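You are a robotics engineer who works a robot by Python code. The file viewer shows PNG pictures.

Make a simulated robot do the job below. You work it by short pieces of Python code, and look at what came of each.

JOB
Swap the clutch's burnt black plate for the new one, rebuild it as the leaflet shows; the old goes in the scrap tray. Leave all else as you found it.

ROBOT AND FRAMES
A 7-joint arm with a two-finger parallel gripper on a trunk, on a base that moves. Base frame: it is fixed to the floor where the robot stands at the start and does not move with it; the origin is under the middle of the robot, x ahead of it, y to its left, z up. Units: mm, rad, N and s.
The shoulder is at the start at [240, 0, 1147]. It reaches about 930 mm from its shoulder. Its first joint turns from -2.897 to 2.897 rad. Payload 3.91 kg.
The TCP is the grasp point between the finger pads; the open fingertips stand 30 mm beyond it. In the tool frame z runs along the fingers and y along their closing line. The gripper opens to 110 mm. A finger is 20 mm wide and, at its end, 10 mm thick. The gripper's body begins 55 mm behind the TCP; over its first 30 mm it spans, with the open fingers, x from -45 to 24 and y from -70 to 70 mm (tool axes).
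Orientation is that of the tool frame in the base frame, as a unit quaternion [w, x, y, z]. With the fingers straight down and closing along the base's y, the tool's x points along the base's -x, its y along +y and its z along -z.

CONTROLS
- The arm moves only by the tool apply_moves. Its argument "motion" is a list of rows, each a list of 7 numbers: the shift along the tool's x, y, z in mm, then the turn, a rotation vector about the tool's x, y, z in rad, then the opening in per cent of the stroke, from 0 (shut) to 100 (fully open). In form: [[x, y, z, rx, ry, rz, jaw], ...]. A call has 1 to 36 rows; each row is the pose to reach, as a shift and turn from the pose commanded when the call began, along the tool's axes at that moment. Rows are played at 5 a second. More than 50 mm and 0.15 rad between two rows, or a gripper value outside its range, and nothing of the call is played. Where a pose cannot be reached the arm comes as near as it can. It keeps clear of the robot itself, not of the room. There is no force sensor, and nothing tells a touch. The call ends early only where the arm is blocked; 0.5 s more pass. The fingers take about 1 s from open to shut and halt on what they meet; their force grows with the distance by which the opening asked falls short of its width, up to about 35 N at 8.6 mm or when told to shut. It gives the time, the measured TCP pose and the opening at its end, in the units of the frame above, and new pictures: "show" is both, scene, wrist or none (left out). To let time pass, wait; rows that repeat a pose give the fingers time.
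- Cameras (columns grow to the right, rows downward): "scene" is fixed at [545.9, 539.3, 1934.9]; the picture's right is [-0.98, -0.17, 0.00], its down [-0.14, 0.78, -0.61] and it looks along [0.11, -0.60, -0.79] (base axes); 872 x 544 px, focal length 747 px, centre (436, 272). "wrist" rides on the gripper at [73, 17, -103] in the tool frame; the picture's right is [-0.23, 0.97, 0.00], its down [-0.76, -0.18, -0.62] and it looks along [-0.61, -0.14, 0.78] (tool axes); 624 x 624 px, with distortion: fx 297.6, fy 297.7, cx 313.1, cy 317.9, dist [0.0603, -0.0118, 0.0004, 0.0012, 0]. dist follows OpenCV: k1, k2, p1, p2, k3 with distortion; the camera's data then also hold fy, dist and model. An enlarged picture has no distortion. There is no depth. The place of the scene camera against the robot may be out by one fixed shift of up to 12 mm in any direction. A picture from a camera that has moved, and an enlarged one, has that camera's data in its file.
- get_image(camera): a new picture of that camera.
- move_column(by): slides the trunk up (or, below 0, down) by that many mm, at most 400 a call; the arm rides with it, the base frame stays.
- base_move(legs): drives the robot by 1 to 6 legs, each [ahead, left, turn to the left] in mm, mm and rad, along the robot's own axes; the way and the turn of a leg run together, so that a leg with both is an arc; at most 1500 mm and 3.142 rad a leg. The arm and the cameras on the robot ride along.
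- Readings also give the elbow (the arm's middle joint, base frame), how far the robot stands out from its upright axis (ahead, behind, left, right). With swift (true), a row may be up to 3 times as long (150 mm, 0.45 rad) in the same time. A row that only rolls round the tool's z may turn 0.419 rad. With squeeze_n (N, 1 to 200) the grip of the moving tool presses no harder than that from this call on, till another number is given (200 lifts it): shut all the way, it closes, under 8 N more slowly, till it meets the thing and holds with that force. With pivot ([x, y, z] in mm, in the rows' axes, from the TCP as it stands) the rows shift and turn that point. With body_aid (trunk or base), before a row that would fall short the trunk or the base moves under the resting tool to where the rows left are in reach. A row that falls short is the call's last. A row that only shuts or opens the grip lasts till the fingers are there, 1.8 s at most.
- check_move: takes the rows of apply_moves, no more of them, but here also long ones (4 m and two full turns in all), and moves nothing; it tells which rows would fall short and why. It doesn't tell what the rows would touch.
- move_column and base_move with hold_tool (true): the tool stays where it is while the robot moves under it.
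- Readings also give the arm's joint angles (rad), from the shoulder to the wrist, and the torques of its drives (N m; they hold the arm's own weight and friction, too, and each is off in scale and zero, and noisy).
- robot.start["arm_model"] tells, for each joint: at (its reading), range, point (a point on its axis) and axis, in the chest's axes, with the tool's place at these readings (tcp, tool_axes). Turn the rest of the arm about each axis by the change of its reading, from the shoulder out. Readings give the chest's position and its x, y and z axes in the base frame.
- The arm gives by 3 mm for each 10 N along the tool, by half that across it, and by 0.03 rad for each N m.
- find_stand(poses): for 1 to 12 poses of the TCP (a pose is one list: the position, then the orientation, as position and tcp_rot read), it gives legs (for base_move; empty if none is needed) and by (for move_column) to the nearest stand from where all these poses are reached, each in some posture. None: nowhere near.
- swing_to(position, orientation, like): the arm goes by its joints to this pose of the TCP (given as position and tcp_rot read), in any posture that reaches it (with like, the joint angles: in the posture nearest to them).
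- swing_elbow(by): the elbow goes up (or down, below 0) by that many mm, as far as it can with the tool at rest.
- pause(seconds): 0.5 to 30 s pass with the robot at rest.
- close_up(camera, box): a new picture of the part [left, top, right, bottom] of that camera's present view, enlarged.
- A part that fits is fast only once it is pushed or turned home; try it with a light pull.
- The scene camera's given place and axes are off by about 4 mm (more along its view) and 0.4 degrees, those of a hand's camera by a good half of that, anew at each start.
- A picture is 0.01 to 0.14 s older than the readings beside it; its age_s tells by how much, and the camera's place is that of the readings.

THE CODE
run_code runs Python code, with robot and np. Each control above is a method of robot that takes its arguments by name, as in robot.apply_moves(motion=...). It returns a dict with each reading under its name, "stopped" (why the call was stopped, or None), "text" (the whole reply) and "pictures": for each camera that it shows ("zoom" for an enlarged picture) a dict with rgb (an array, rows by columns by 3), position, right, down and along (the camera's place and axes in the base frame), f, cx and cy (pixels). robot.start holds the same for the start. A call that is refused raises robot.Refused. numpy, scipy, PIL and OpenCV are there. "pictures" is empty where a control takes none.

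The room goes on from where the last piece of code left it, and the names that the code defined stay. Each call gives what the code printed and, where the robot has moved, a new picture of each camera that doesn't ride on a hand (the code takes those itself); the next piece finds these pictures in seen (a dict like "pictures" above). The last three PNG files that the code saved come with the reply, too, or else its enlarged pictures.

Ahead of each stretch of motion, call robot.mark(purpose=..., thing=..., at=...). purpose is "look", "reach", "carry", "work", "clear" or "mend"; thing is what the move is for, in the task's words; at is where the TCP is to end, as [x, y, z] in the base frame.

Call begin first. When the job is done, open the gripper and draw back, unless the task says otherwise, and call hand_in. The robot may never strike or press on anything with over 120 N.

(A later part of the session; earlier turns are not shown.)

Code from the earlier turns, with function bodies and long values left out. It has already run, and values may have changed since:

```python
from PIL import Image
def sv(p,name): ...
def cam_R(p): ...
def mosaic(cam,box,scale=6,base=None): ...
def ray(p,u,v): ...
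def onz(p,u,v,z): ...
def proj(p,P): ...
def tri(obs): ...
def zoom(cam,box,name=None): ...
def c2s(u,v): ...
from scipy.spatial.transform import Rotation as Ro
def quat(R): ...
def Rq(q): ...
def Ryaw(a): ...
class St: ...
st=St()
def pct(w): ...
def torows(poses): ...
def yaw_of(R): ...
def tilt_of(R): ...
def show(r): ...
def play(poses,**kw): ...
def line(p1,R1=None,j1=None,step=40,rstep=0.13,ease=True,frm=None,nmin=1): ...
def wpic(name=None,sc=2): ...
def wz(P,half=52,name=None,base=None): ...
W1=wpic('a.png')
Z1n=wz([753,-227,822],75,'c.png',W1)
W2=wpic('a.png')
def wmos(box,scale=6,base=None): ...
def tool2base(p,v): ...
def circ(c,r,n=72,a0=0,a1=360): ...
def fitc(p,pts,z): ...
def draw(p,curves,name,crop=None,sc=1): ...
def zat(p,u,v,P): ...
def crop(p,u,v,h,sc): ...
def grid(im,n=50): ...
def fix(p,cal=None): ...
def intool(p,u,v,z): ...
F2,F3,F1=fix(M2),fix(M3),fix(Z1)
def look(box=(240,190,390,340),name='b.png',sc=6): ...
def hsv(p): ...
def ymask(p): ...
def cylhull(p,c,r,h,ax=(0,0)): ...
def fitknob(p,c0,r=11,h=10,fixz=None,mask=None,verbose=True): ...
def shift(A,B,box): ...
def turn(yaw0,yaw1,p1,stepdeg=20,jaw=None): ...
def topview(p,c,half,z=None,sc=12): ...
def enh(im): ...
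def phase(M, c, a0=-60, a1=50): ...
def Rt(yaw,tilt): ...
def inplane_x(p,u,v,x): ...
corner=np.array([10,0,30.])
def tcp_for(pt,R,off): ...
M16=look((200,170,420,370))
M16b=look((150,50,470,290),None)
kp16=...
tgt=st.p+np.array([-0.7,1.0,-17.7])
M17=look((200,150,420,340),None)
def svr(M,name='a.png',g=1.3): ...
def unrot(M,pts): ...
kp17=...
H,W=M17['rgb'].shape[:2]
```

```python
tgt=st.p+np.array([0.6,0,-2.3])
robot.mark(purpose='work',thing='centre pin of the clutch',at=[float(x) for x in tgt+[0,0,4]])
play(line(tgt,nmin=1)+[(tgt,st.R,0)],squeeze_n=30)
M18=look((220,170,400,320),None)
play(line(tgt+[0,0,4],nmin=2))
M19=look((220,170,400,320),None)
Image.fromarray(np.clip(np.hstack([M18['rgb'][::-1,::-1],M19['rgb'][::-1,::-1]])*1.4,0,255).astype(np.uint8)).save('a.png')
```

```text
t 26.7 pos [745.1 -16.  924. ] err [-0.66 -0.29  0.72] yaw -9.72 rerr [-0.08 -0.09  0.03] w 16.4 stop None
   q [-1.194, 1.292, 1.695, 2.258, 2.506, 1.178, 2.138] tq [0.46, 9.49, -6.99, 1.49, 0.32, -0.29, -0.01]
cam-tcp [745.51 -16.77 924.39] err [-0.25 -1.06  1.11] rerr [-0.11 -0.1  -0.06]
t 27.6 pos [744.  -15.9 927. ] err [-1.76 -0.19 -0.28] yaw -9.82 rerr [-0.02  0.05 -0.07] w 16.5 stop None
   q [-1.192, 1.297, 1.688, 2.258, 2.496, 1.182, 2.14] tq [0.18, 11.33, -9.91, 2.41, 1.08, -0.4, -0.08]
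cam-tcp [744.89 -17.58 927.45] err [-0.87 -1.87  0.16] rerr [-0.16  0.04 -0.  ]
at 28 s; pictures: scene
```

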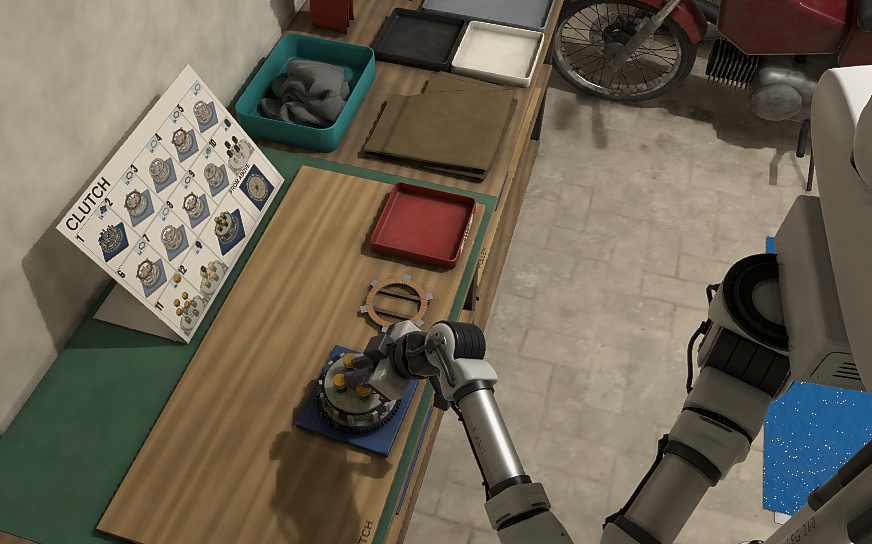

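View /workdir/runs/start0/a.png

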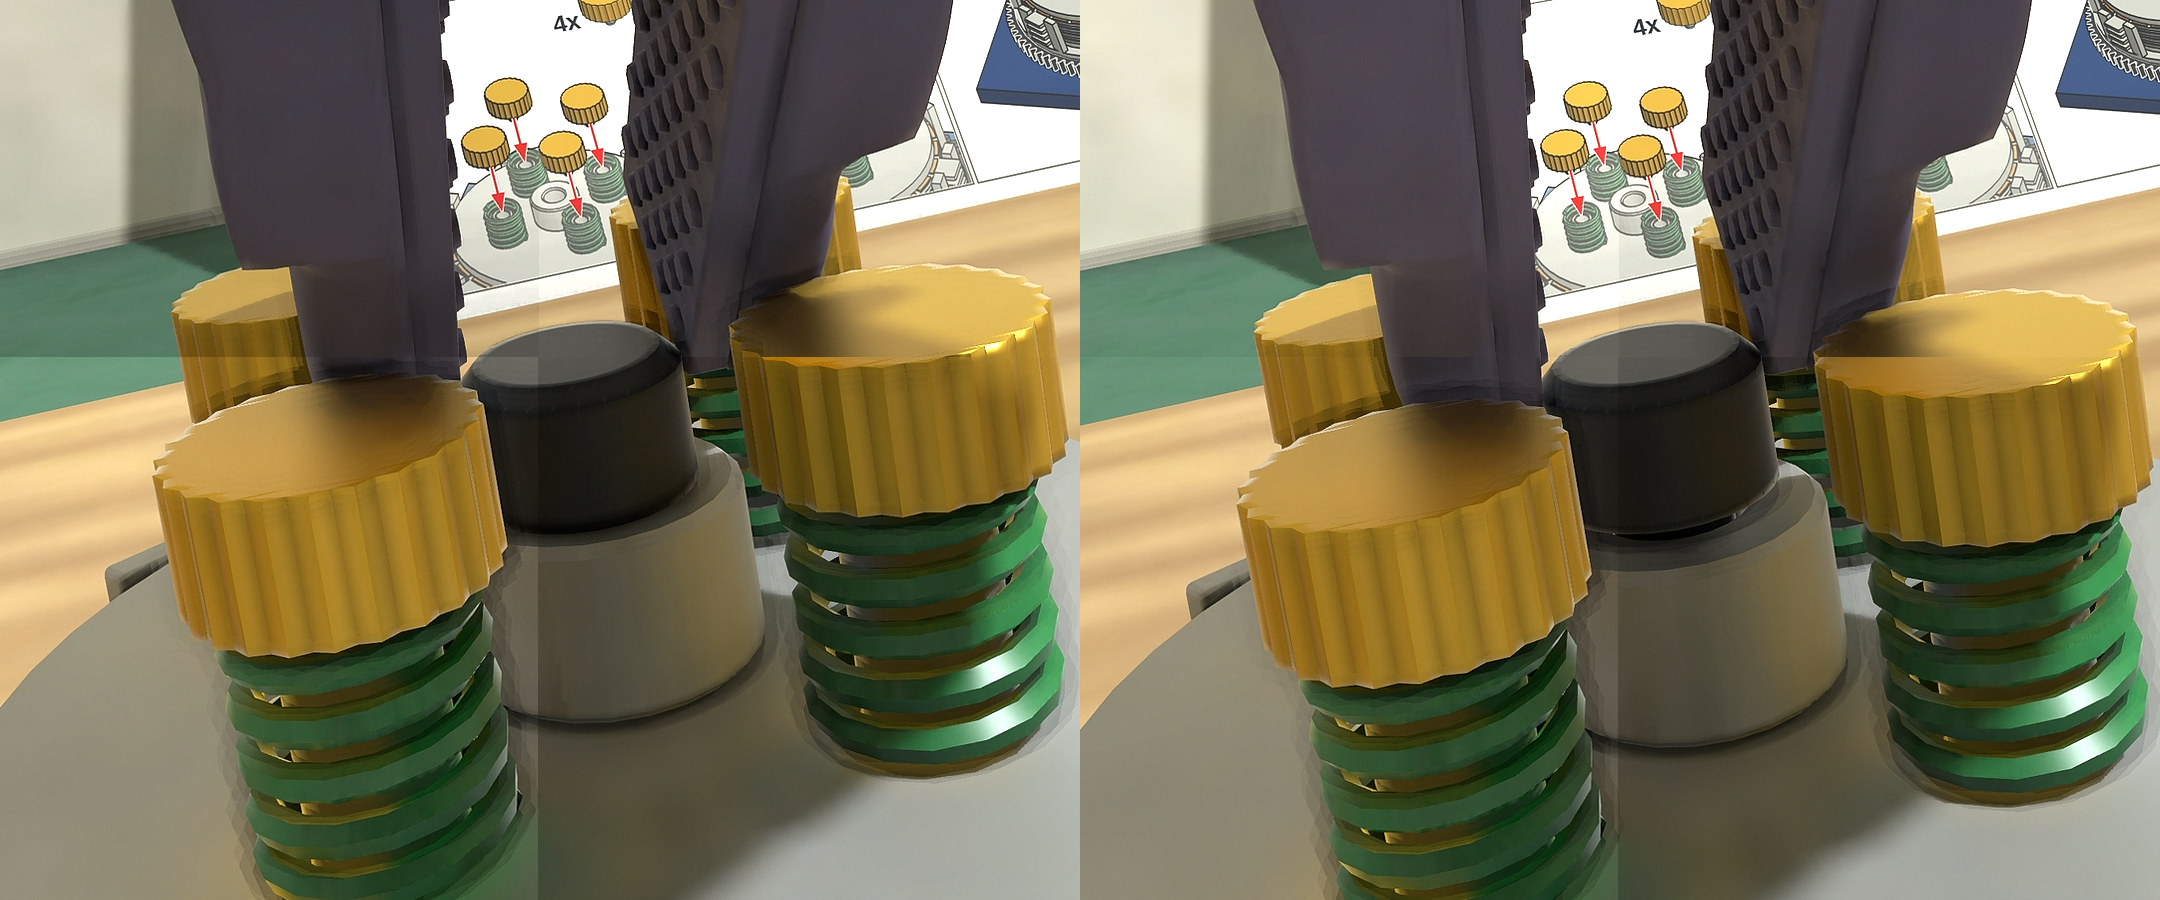

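```python
PIN_GRIP=tgt.copy()
robot.mark(purpose='carry',thing='centre pin of the clutch',at=[float(x) for x in tgt+[-0.7,-0.4,38]])
play(line(tgt+[-0.7,-0.4,38],step=8))
M20=look((150,20,470,320),None);svr(M20)
Ws=wpic('b.png')
```

```text
t 29.1 pos [743.5 -15.4 962. ] err [-1.56  0.71  0.72] yaw -9.82 rerr [-0.04 -0.09 -0.07] w 16.5 stop None
   q [-1.18, 1.346, 1.606, 2.281, 2.409, 1.223, 2.14] tq [0.21, 10.89, -8.78, 2.08, 0.61, -0.4, 0.01]
cam-tcp [745.73 -16.8  961.76] err [ 0.66 -0.7   0.48] rerr [-0.08 -0.09 -0.03]
at 29 s; pictures: scene, a.png, b.png
```

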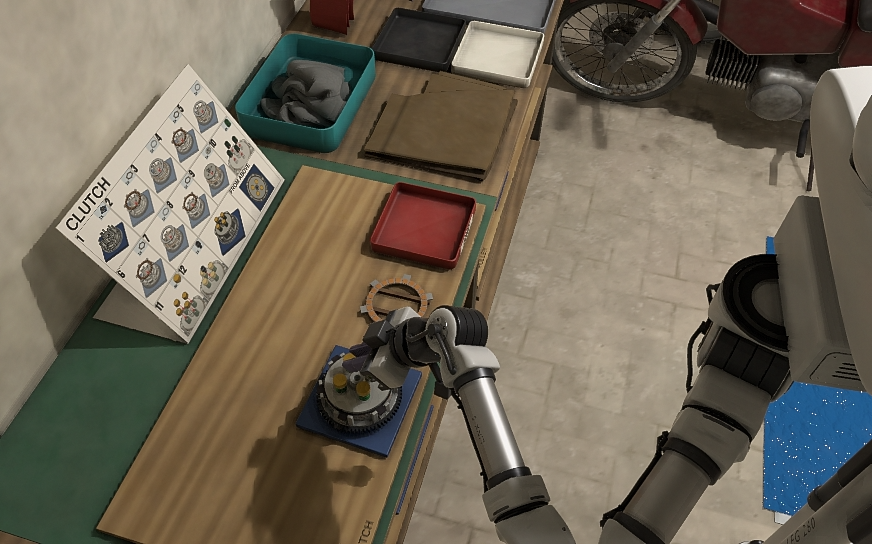

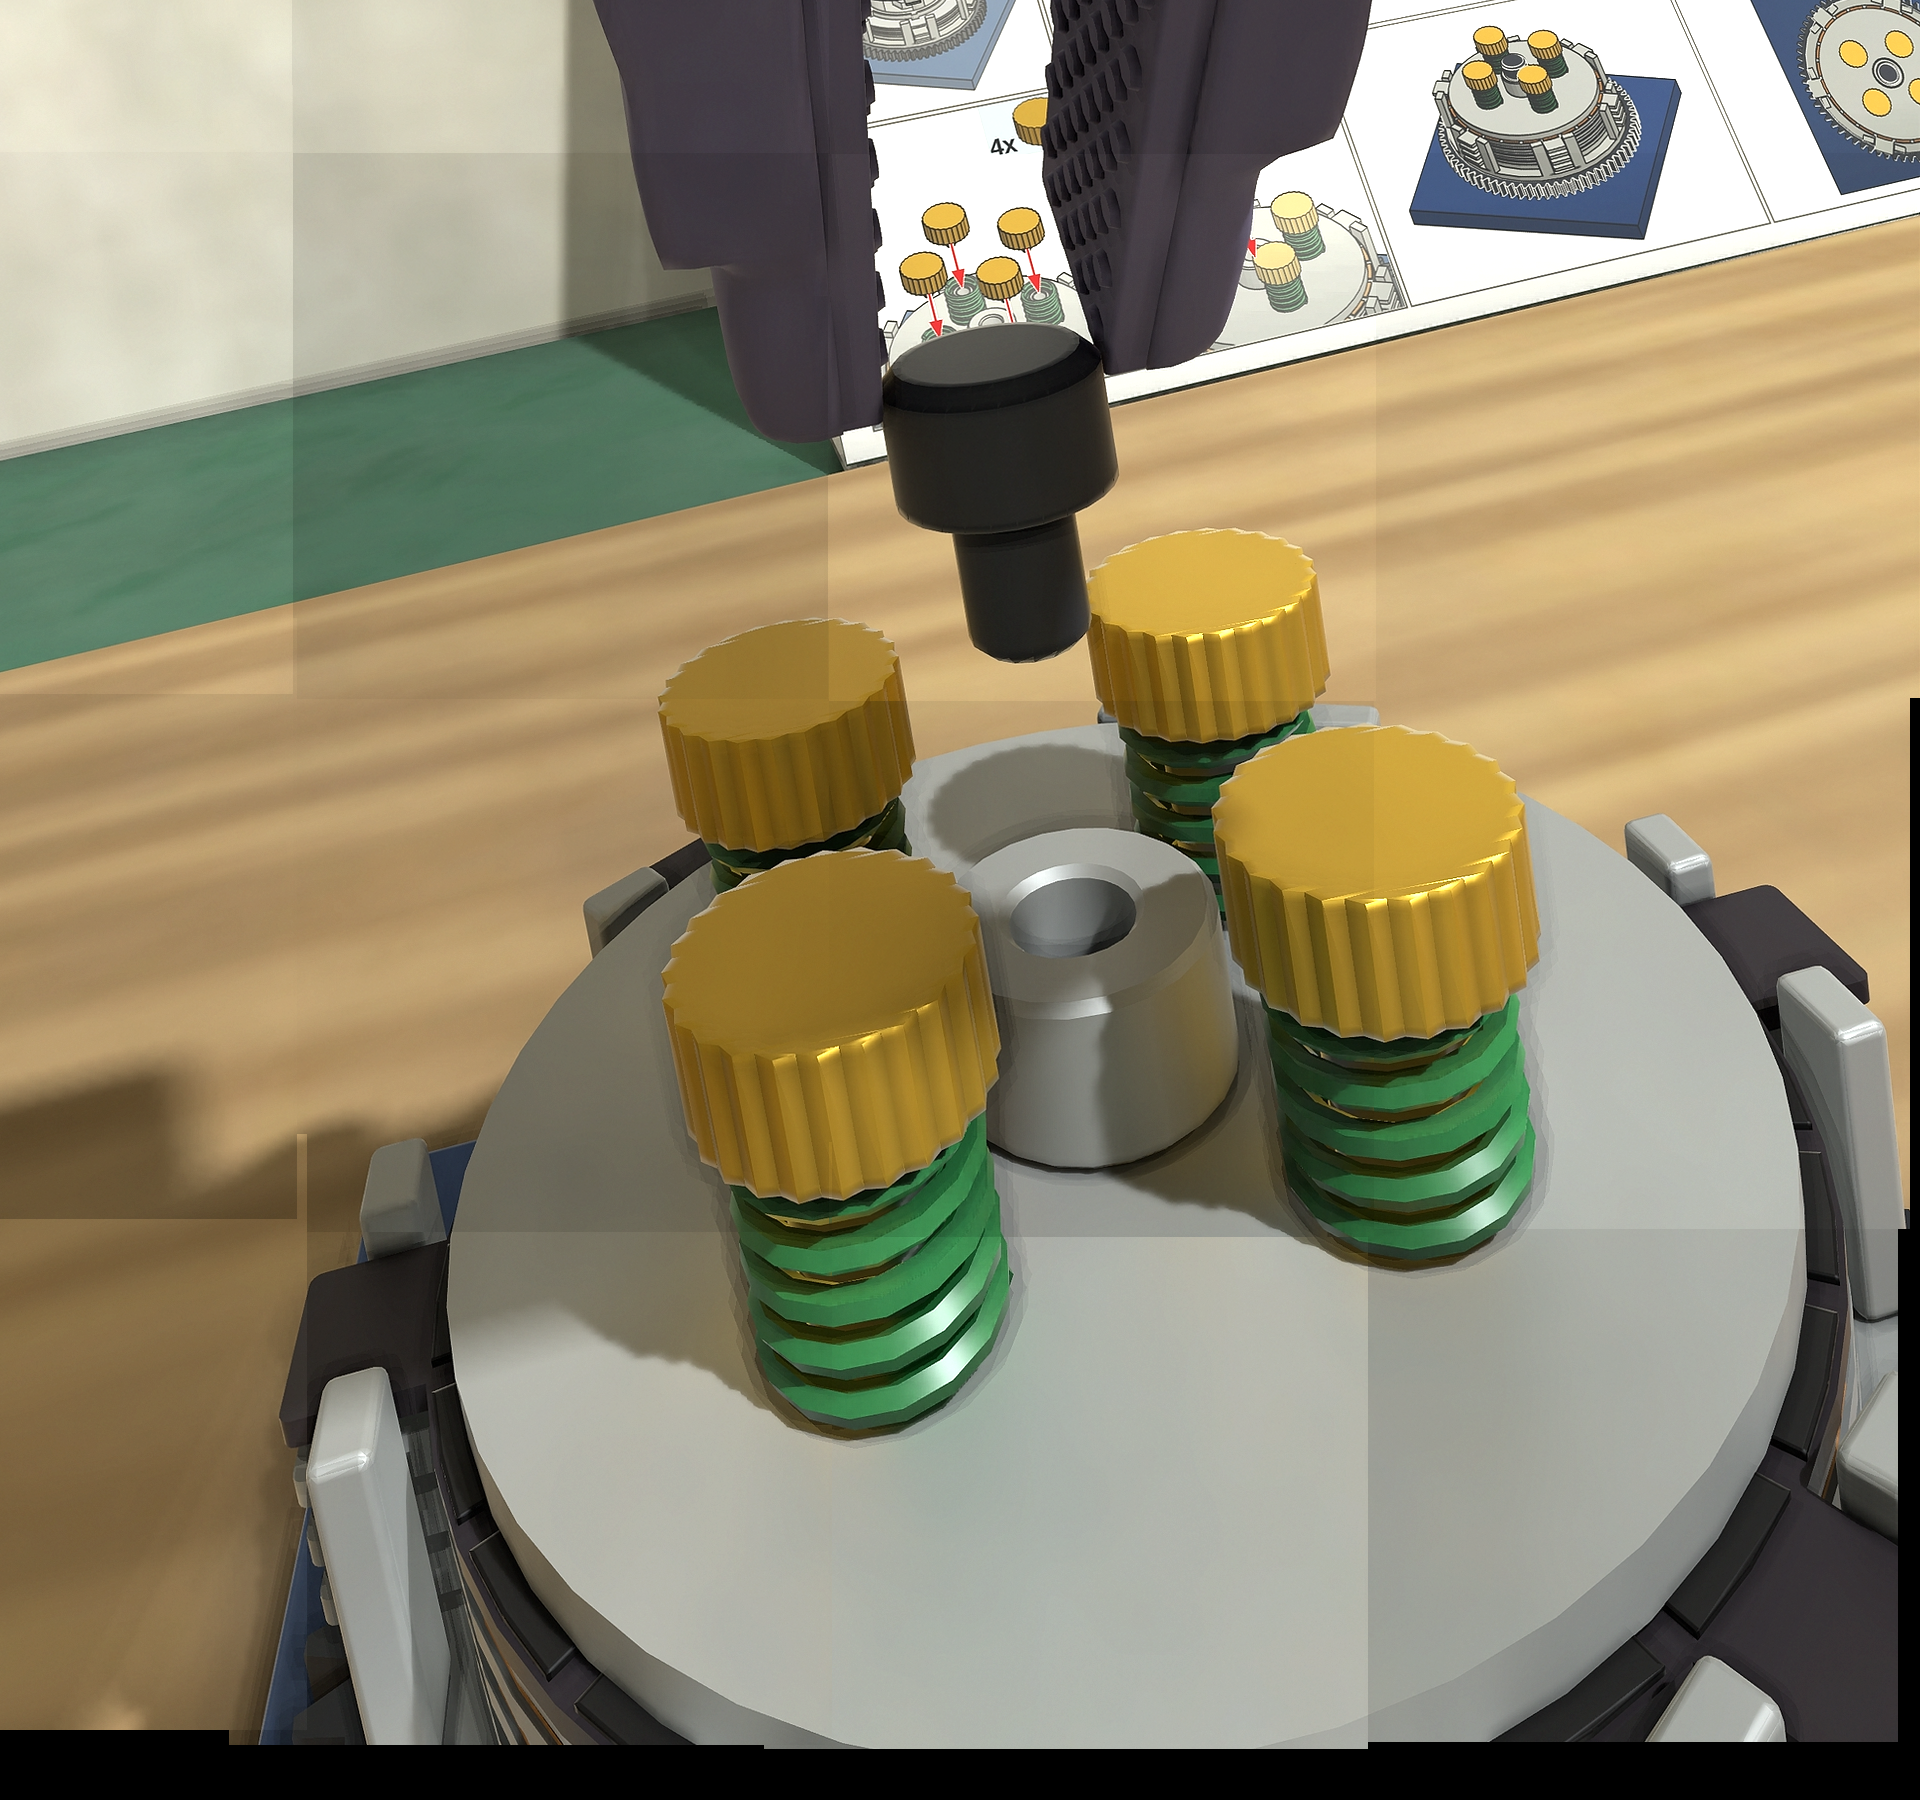

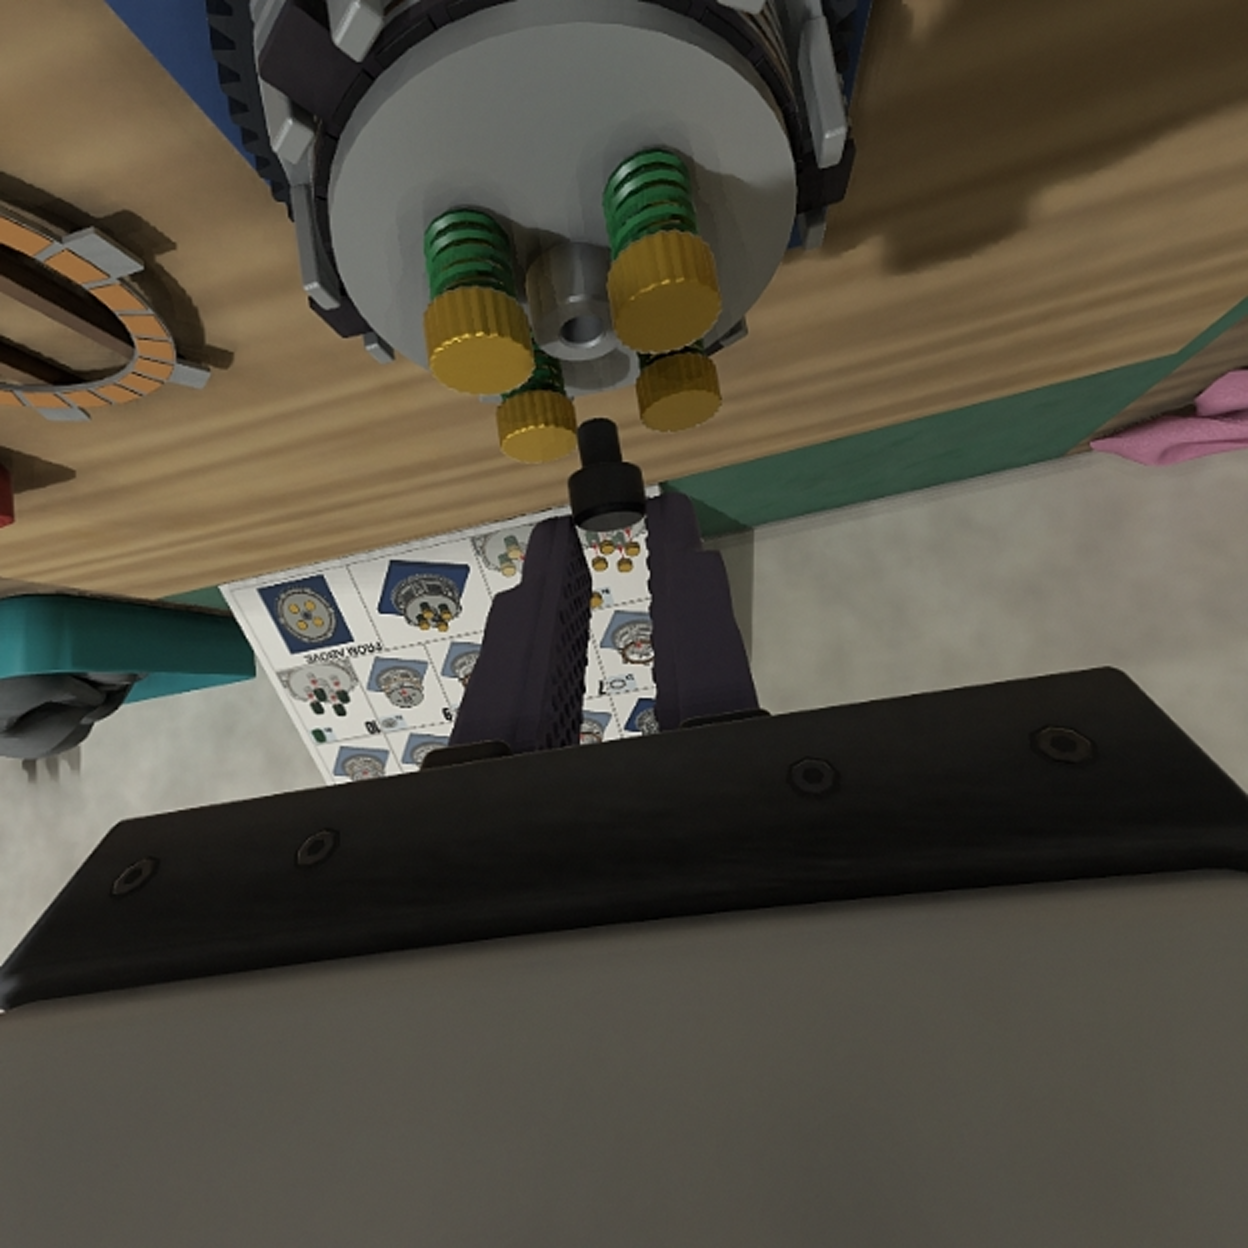

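```python
# pin axis in M20
pts=unrot(M20,[(988,355),(1006,487),(1031,633)])
cn=tool2base(M20,[10,0,30])
print('corner',cn.round(2))
for p_ in pts: print(zat(M20,*p_,cn).round(2))
u=(M20['position'][:2]-cn[:2]);u/=np.linalg.norm(u)
print('stem bottom near edge',zat(M20,*unrot(M20,[(1032,661)])[0],cn[:2]+u*4.5),'head bottom',zat(M20,*unrot(M20,[(1003,531)])[0],cn[:2]+u*8.7))
FW1,FW2,FWs=fix(W1),fix(W2),fix(Ws)
for z in (824,826,828):
    a,b,c=onz(FW2,359.5/2,187/2,z),onz(FW2,884/2,11/2,z),onz(F2,384,1004,z)
    print(z,np.linalg.norm(a-b).round(1),np.linalg.norm(a-c).round(1), (b+c)/2)
F1n=fix(Z1n)
print('tab',tri([(F1n,530,176),(FW2,327/2,447/2),(FWs,103/2,227/2)]),tri([(F1n,547,227),(FW2,344/2,477/2),(FWs,144/2,265/2)]))
print('shadow',tri([(F1n,566,176),(FW2,365/2,450/2),(FWs,134/2,209/2)]),tri([(F1n,580,226),(FW2,372/2,484/2),(FWs,177/2,247/2)]))
Zs=fix(zoom('wrist',[10,90,130,210],'a.png')|{'tcp':Ws['tcp']})
Image.fromarray(crop(W2,175,235,25,16)).save('b.png')
```

```text
corner [759.71 -19.24 933.5 ]
[759.72 -19.21 937.16]
[759.81 -18.93 926.26]
[759.79 -18.99 913.89]
stem bottom near edge [755.58166103 -17.36373742 913.84701957] head bottom [751.73755441 -15.57413137 926.45586623]
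824 159.0 159.6 [761.48476814 -17.36540991 824.        ]
826 157.7 158.3 [760.91805163 -17.24255798 826.        ]
828 156.4 157.0 [760.35133511 -17.11970604 828.        ]
tab (array([ 739.43363251, -148.99941838,  823.58634257]), [1.13, 1.83, 2.41]) (array([ 751.69779746, -150.17235794,  825.9132757 ]), [0.39, 0.93, 1.2])
shadow (array([ 746.29382218, -143.08415941,  814.24057475]), [1.45, 0.86, 0.86]) (array([ 759.74016752, -146.33699006,  815.60158599]), [1.42, 1.53, 0.93])
at 29 s; pictures: a.png, b.png
```

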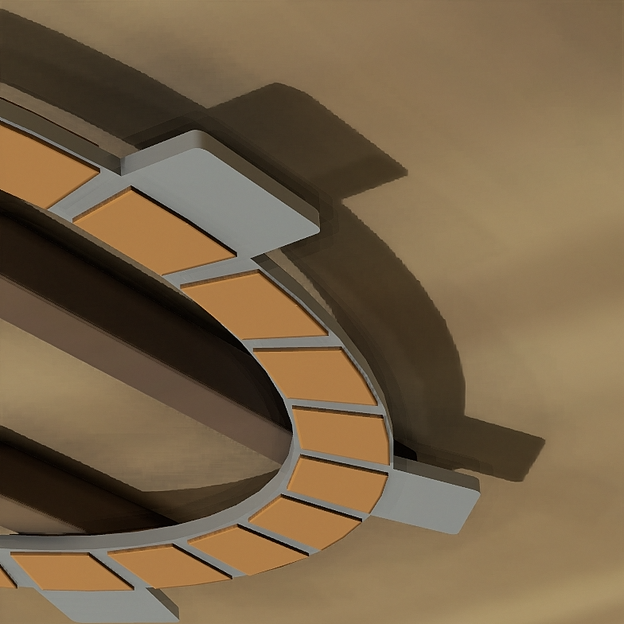

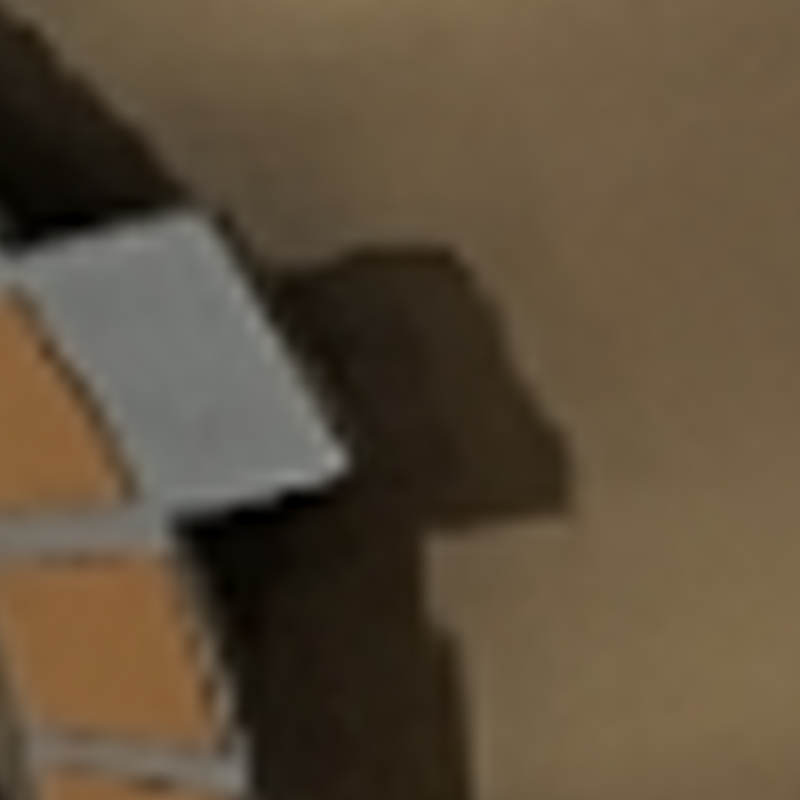

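```python
from scipy.spatial.transform import Slerp
def path(wps,vmax=38,rmax=0.13,blend=25,v_end=6,v_start=8,acc=14,frm=None):
    """wps: list of (pos,R or None,jaw or None); blended polyline, speeds in mm per row"""
    p0,Ra,j0=frm or (st.p,st.R,st.jaw)
    P=[np.array(p0,float)];Rs=[Ra];J=[j0]
    for w in wps:
        w=tuple(w)+(None,)*(3-len(w))
        P.append(np.array(w[0],float));Rs.append(Rs[-1] if w[1] is None else w[1]);J.append(J[-1] if w[2] is None else w[2])
    n=len(P);L=[np.linalg.norm(P[i+1]-P[i]) for i in range(n-1)]
    bl=[0]+[min(blend,0.45*L[i-1],0.45*L[i]) for i in range(1,n-1)]+[0]
    pts=[];us=[]
    for i in range(n-1):
        d=(P[i+1]-P[i])/max(L[i],1e-9);Li=max(L[i],1e-9)
        for t in np.linspace(bl[i]/Li,1-bl[i+1]/Li,60): pts.append(P[i]+(P[i+1]-P[i])*t);us.append(i+t)
        if i<n-2 and bl[i+1]>0:
            a=P[i+1]-d*bl[i+1];d2=(P[i+2]-P[i+1])/L[i+1];b=P[i+1]+d2*bl[i+1]
            u0=i+1-bl[i+1]/Li;u1=i+1+bl[i+1]/L[i+1]
            for t in np.linspace(0,1,30)[1:-1]: pts.append((1-t)**2*a+2*t*(1-t)*P[i+1]+t*t*b);us.append(u0+(u1-u0)*t)
    pts=np.array(pts);us=np.array(us)
    sl=Slerp(np.arange(n),Ro.from_matrix(np.array(Rs)));RR=sl(np.clip(us,0,n-1))
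    dp=np.linalg.norm(np.diff(pts,axis=0),axis=1);dr=(RR[1:]*RR[:-1].inv()).magnitude()
    ds=np.maximum(dp,dr*vmax/rmax)+1e-9;s=np.r_[0,np.cumsum(ds)];S=s[-1]
    v=np.minimum(vmax,np.minimum(np.sqrt(v_start**2+2*acc*s),np.sqrt(v_end**2+2*acc*(S-s))))
    T=np.r_[0,np.cumsum(ds/((v[1:]+v[:-1])/2))];N=max(1,int(np.ceil(T[-1])))
    out=[]
    for k in range(1,N+1):
        t=T[-1]*k/N;u=np.interp(t,T,us)
        out.append((np.array([np.interp(t,T,pts[:,a]) for a in range(3)]),sl([min(u,n-1)])[0].as_matrix(),float(np.interp(u,np.arange(n),J))))
    out[-1]=(P[-1],Rs[-1],J[-1])
    return out
PIN_PARK=np.array([730,215.])
t=tcp_for([*PIN_PARK,815+19.7+6],st.R,corner)
ps=path([(st.p+[0,35,6],),([t[0],t[1],935],),(t,)],vmax=34,blend=45)
print(t,len(ps),robot.check_move(motion=torows(ps))['text'])
robot.mark(purpose='carry',thing='centre pin of the clutch',at=[float(x) for x in t-[0,0,6]])
play(ps)
M21=look((220,150,400,320),None);svr(M21)
```

```text
[716.06213255 217.39496365 868.98427125] 11 every row is in reach
t 31.7 pos [717.  217.7 867.3] err [ 0.94  0.31 -1.68] yaw -9.87 rerr [-0.14 -0.09 -0.12] w 16.5 stop None
   q [-1.679, 1.389, 1.847, 2.046, 2.142, 0.661, 2.744] tq [0.99, 12.03, -9.82, 2.6, 0.19, -0.68, -0.08]
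cam-tcp [716.52 217.17 868.3 ] err [ 0.46 -0.22 -0.68] rerr [-0.17 -0.08 -0.03]
at 32 s; pictures: scene, a.png
```

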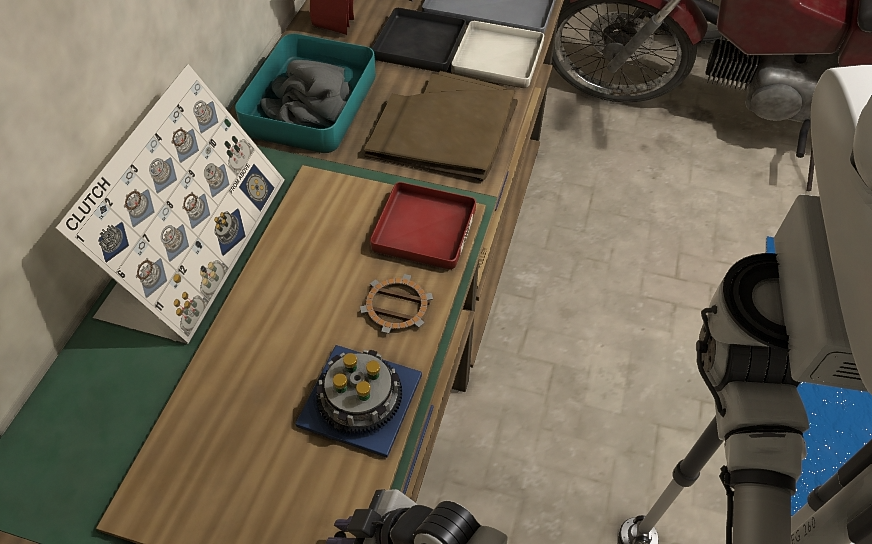

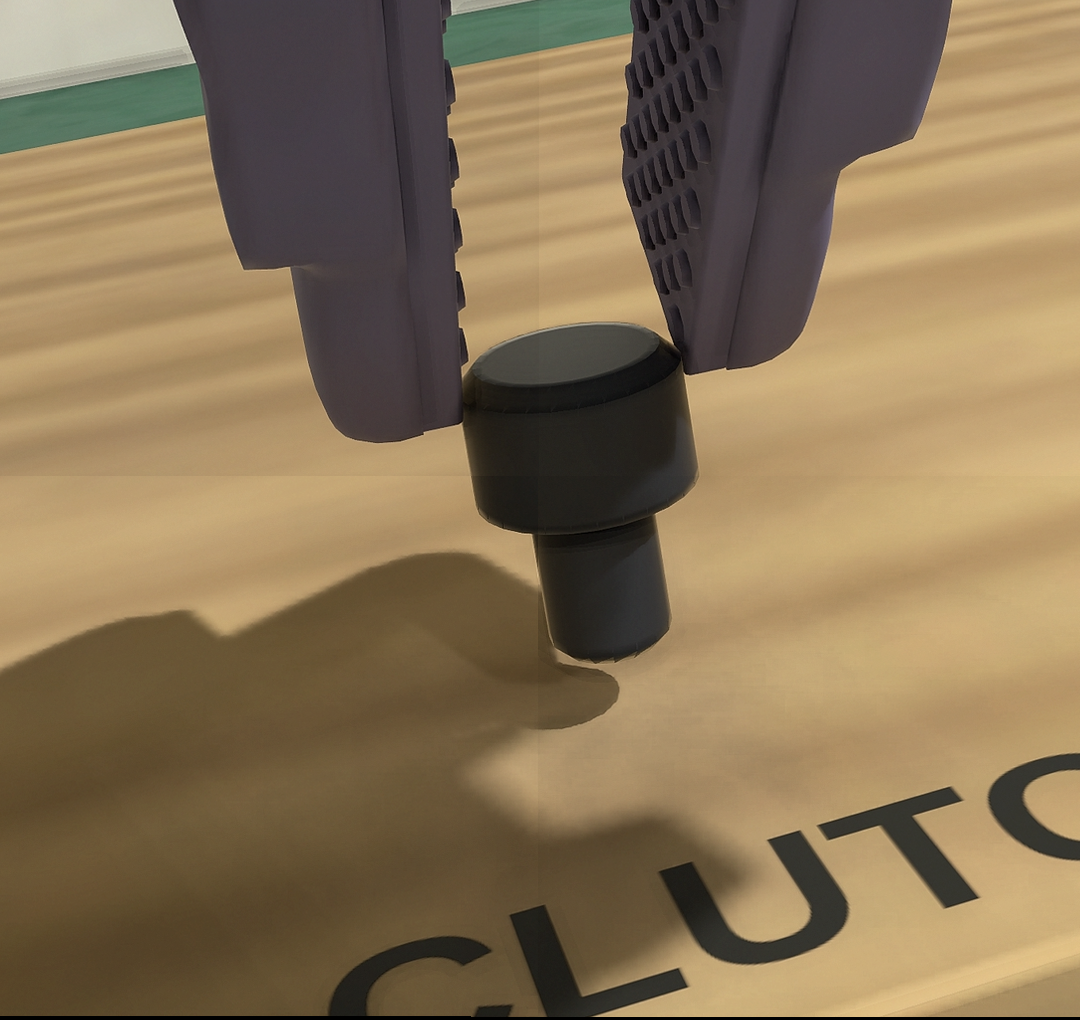

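```python
play(line(st.p+[0,0,-5],nmin=2))
M22=look((260,180,360,280),None);svr(M22)
```

```text
t 32.5 pos [716.  216.1 863.7] err [-0.06 -1.29 -0.28] yaw -9.82 rerr [-0.05 -0.2  -0.07] w 16.5 stop None
   q [-1.669, 1.422, 1.876, 2.046, 2.155, 0.623, 2.705] tq [0.59, 11.23, -9.49, 1.95, 0.13, -0.77, -0.04]
cam-tcp [716.09 217.2  862.63] err [ 0.03 -0.2  -1.35] rerr [-0.07 -0.27 -0.03]
at 32 s; pictures: scene, a.png
```

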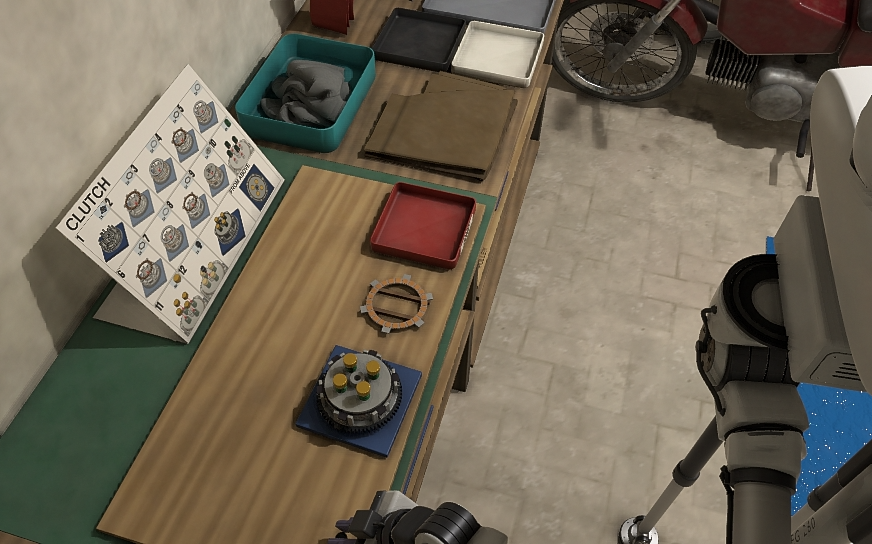

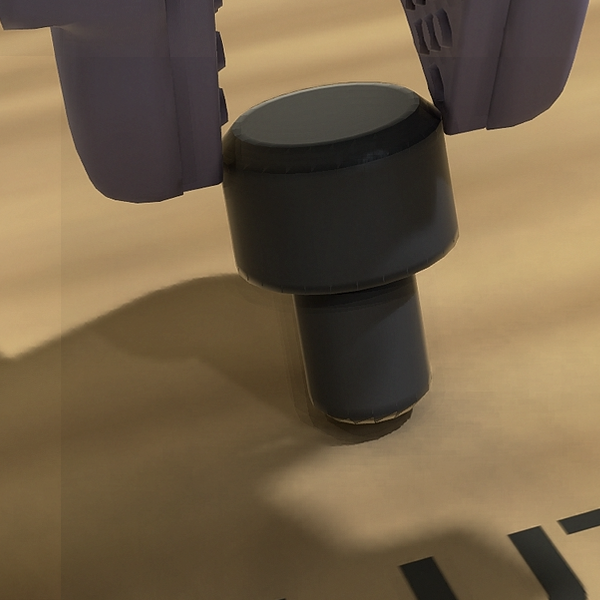

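```python
play(line(st.p+[0,0,-2.3],nmin=1))
M23=look((260,180,360,280),None)
PIN_DOWN=(st.p.copy(),st.R.copy())
robot.mark(purpose='clear',thing='centre pin of the clutch',at=[float(x) for x in st.p+[0,0,40]])
play([(st.p.copy(),st.R,pct(27))])
M24=look((260,180,360,280),None)
Image.fromarray(np.clip(np.hstack([M23['rgb'][::-1,::-1],M24['rgb'][::-1,::-1]])*1.3,0,255).astype(np.uint8)).save('a.png')
```

```text
t 32.8 pos [715.3 216.4 863.4] err [-0.76 -0.99  1.72] yaw -9.67 rerr [ 0.02 -0.21  0.08] w 16.5 stop None
   q [-1.669, 1.421, 1.878, 2.044, 2.159, 0.623, 2.705] tq [0.18, 11.32, -8.49, 2.2, 0.23, -0.68, -0.05]
cam-tcp [715.67 217.62 862.98] err [-0.39  0.22  1.29] rerr [-0.05 -0.2  -0.02]
t 33.6 pos [715.  217.3 861.6] err [-1.06 -0.09 -0.08] yaw -9.87 rerr [-0.11  0.27 -0.12] w 27.4 stop None
   q [-1.665, 1.424, 1.878, 2.04, 2.15, 0.625, 2.707] tq [0.72, 12.29, -9.74, 2.03, 0.18, -0.68, -0.03]
cam-tcp [716.13 215.95 862.04] err [ 0.07 -1.45  0.35] rerr [-0.25  0.26 -0.12]
at 34 s; pictures: scene, a.png
```

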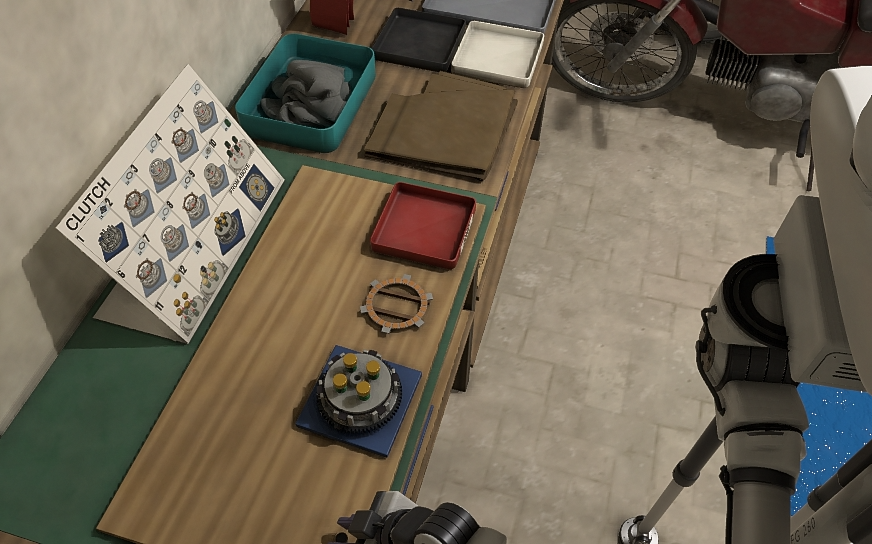

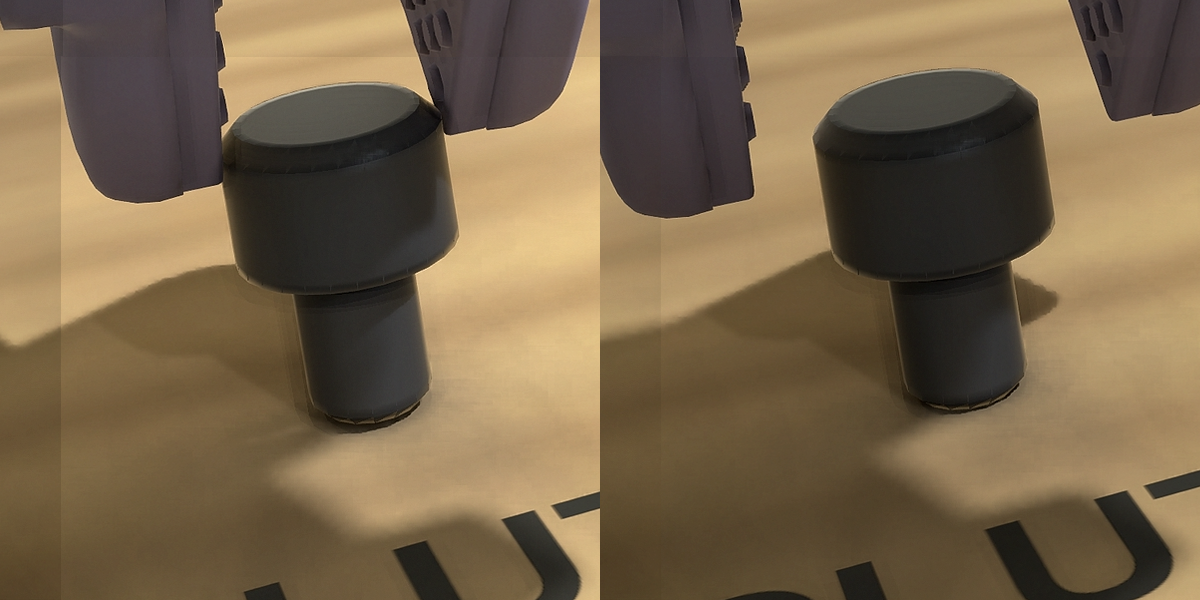

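```python
K3=np.array([743.0,4.7]);ZK=905.4
ps=path([(st.p+[0,0,55],),([735,120,965],Rt(-17,20)),([*K3,962],Ryaw(-24),pct(28)),([*K3,925.8],)],vmax=42,blend=30,v_end=5)
print(len(ps),robot.check_move(motion=torows(ps))['text'])
robot.mark(purpose='reach',thing='knob 1 of the clutch',at=[*map(float,K3),925.8])
play(ps,squeeze_n=200)
M25=look()
fitknob(M25,[*K3,ZK],r=10.82,h=9.8)
```

```text
11 every row is in reach
t 36.2 pos [740.9   4.3 926.1] err [-2.1 -0.4  0.3] yaw -23.90 rerr [-0.06  0.25  0.1 ] w 27.4 stop None
   q [-0.88, 1.768, 1.785, 1.799, 1.419, 1.325, 2.681] tq [0.31, 14.31, -9.25, -0.8, 0.09, -0.05, -0.09]
cam-tcp [741.49   4.49 926.63] err [-1.51 -0.21  0.83] rerr [0.08 0.2  0.16]
knob [742.47   4.51 903.89] tool [-0.98  0.42 22.73] n 40 med res 1.38
at 36 s; pictures: scene, b.png
```

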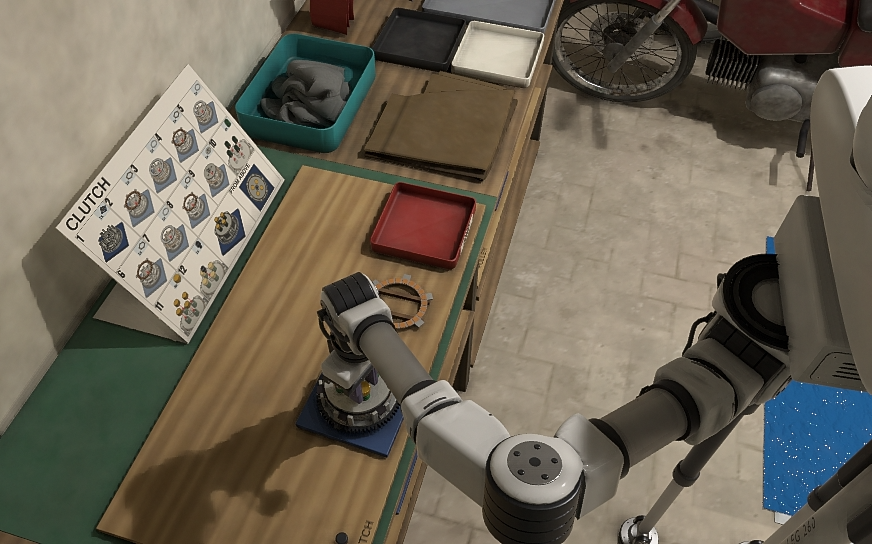

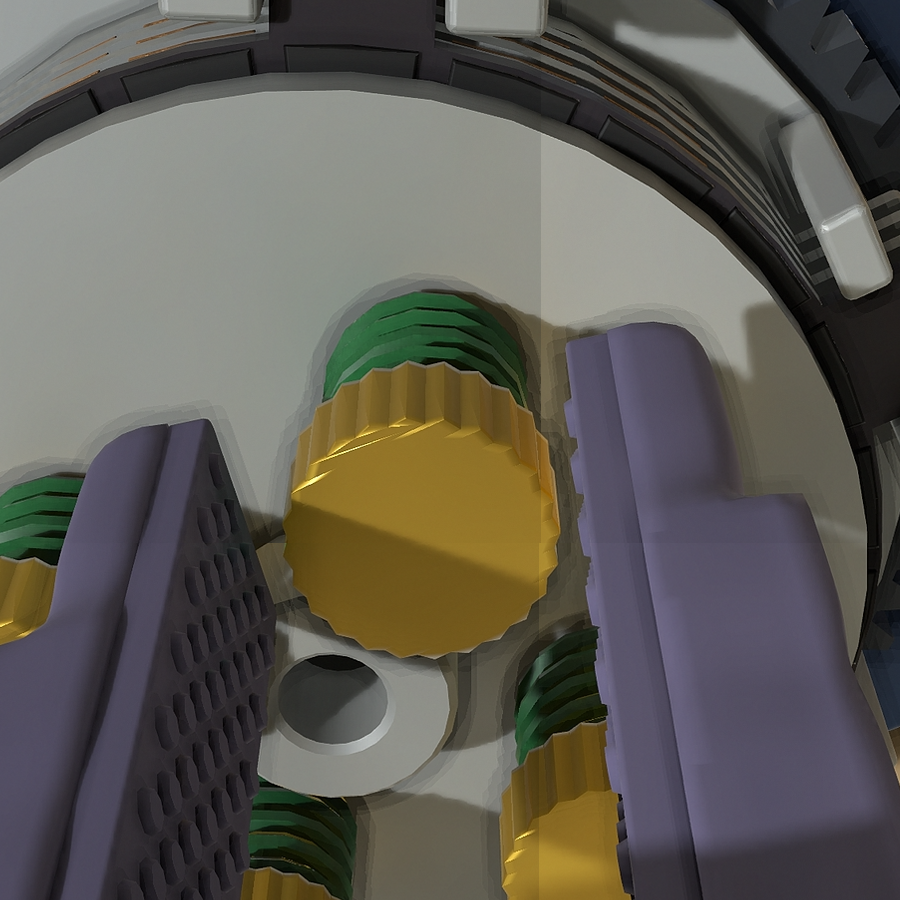

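```python
robot.mark(purpose='work',thing='knob 1 of the clutch',at=[*map(float,K3),926])
play([(st.p.copy(),st.R,0)])
M26=look(name=None)
play(turn(-24,-2,st.p+[0,0,0.5],5.5))
M27=look(name=None)
Image.fromarray(np.hstack([M26['rgb'],M27['rgb']])).save('a.png')
print('knob',shift(M26,M27,(300,350,510,470)))
```

```text
t 37.0 pos [741.9   5.3 926. ] err [-1.1  0.6  0.2] yaw -23.90 rerr [0.02 0.11 0.1 ] w 19.9 stop None
   q [-0.881, 1.77, 1.785, 1.799, 1.421, 1.325, 2.681] tq [1.58, 14.14, -9.27, -0.26, -0.42, -0.16, -0.02]
cam-tcp [741.75   5.08 926.64] err [-1.25  0.38  0.84] rerr [0.16 0.13 0.19]
t 38.2 pos [742.4   5.  926. ] err [-0.6  0.3 -0.3] yaw -2.29 rerr [ 0.12  0.23 -0.29] w 20.4 stop None
   q [-0.876, 1.785, 1.799, 1.798, 1.407, 1.307, 2.307] tq [0.83, 14.95, -8.76, -1.43, -0.16, -0.12, -0.15]
cam-tcp [743.02   4.74 926.33] err [0.02 0.04 0.03] rerr [ 0.12  0.26 -0.17]
knob (3, -8, 0.69)
at 38 s; pictures: scene, a.png
```

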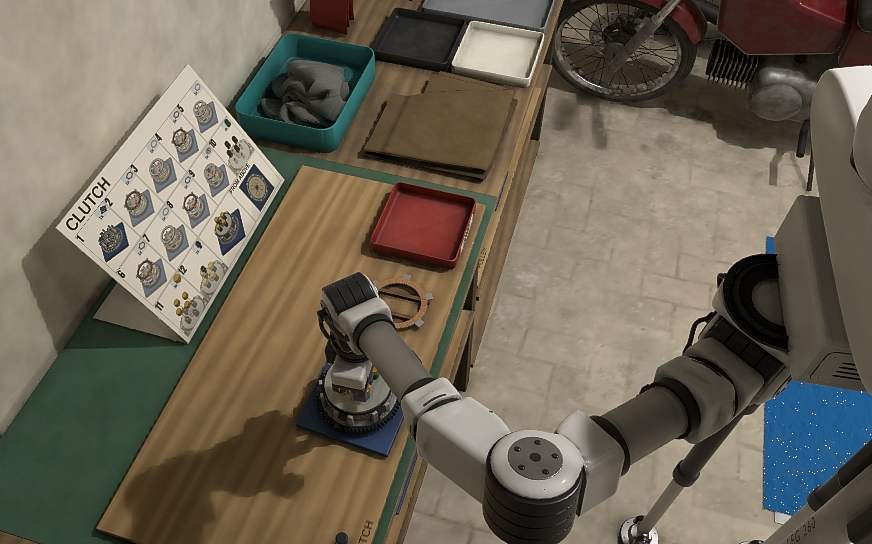

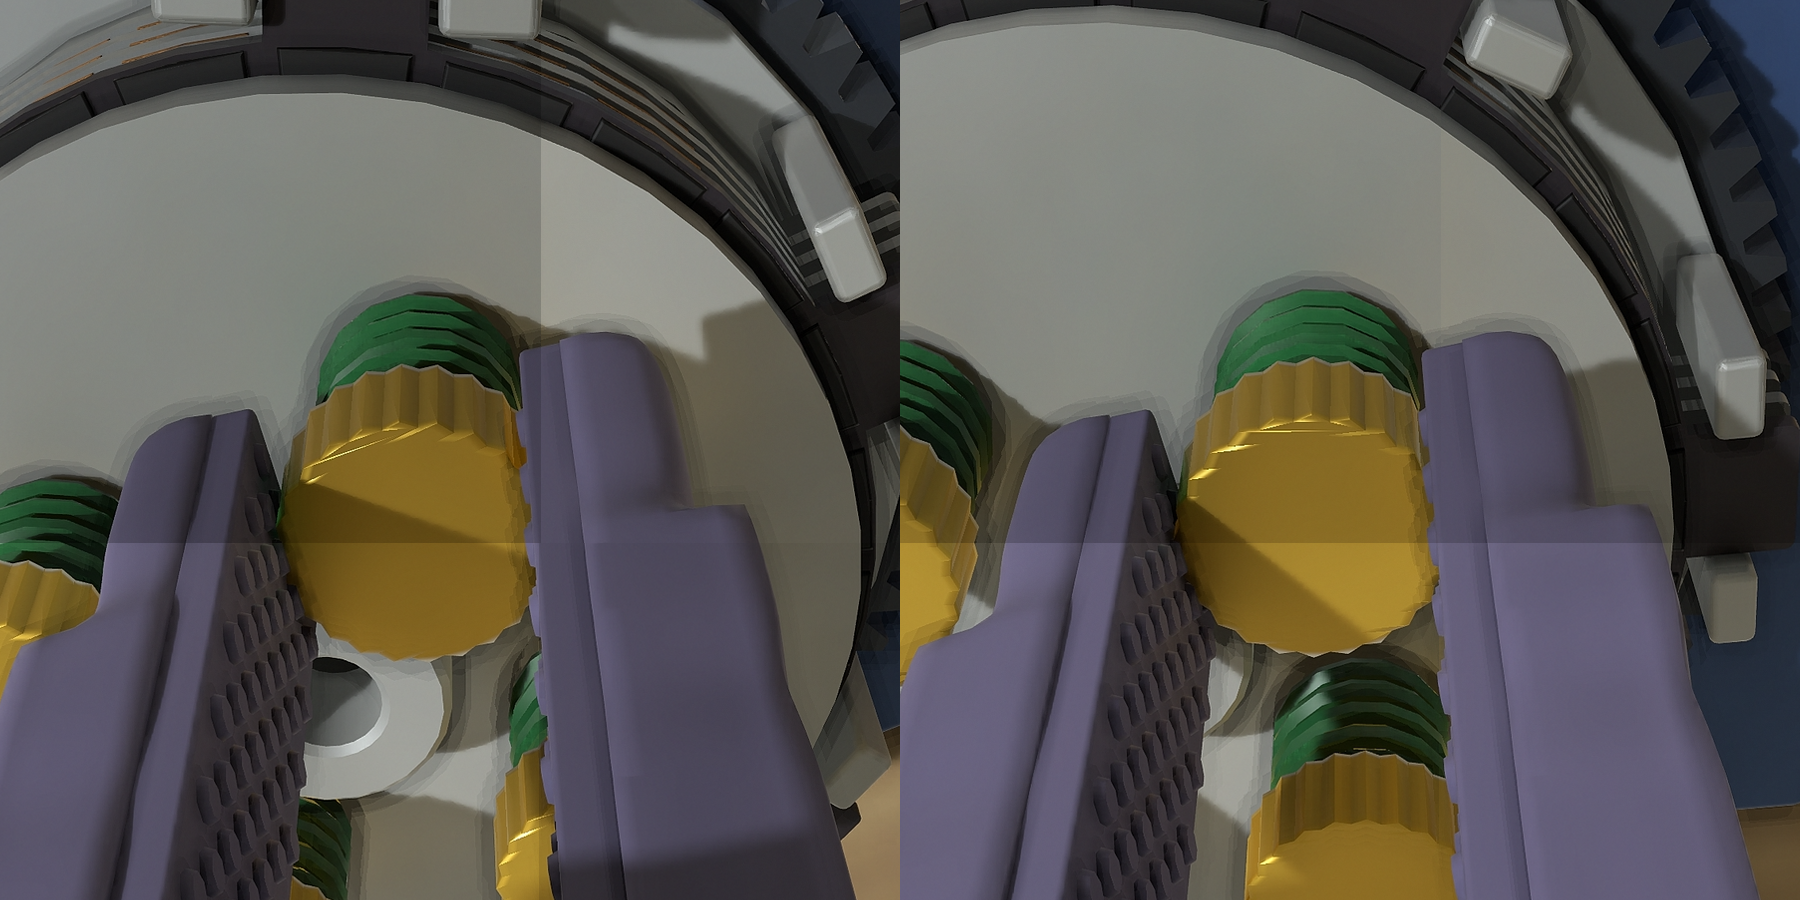

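```python
robot.mark(purpose='work',thing='knob 1 of the clutch',at=[*map(float,K3),935.5])
play(line(st.p+[0,0,9.2],step=2.5,ease=False))
M28=look()
print('knob',shift(M27,M28,(300,350,510,470)),'spring',shift(M27,M28,(330,270,500,340)))
```

```text
t 39.4 pos [743.2   5.4 928.2] err [ 0.2  0.7 -7.3] yaw -1.95 rerr [0.01 0.46 0.05] w 20.3 stop None
   q [-0.878, 1.789, 1.794, 1.798, 1.398, 1.312, 2.306] tq [0.27, 20.69, -16.4, -3.0, 0.39, -0.02, 0.06]
cam-tcp [743.92   4.13 928.84] err [ 0.92 -0.57 -6.66] rerr [0.1  0.42 0.08]
knob (2, -18, 0.82) spring (1, -12, 0.98)
at 39 s; pictures: scene, b.png
```

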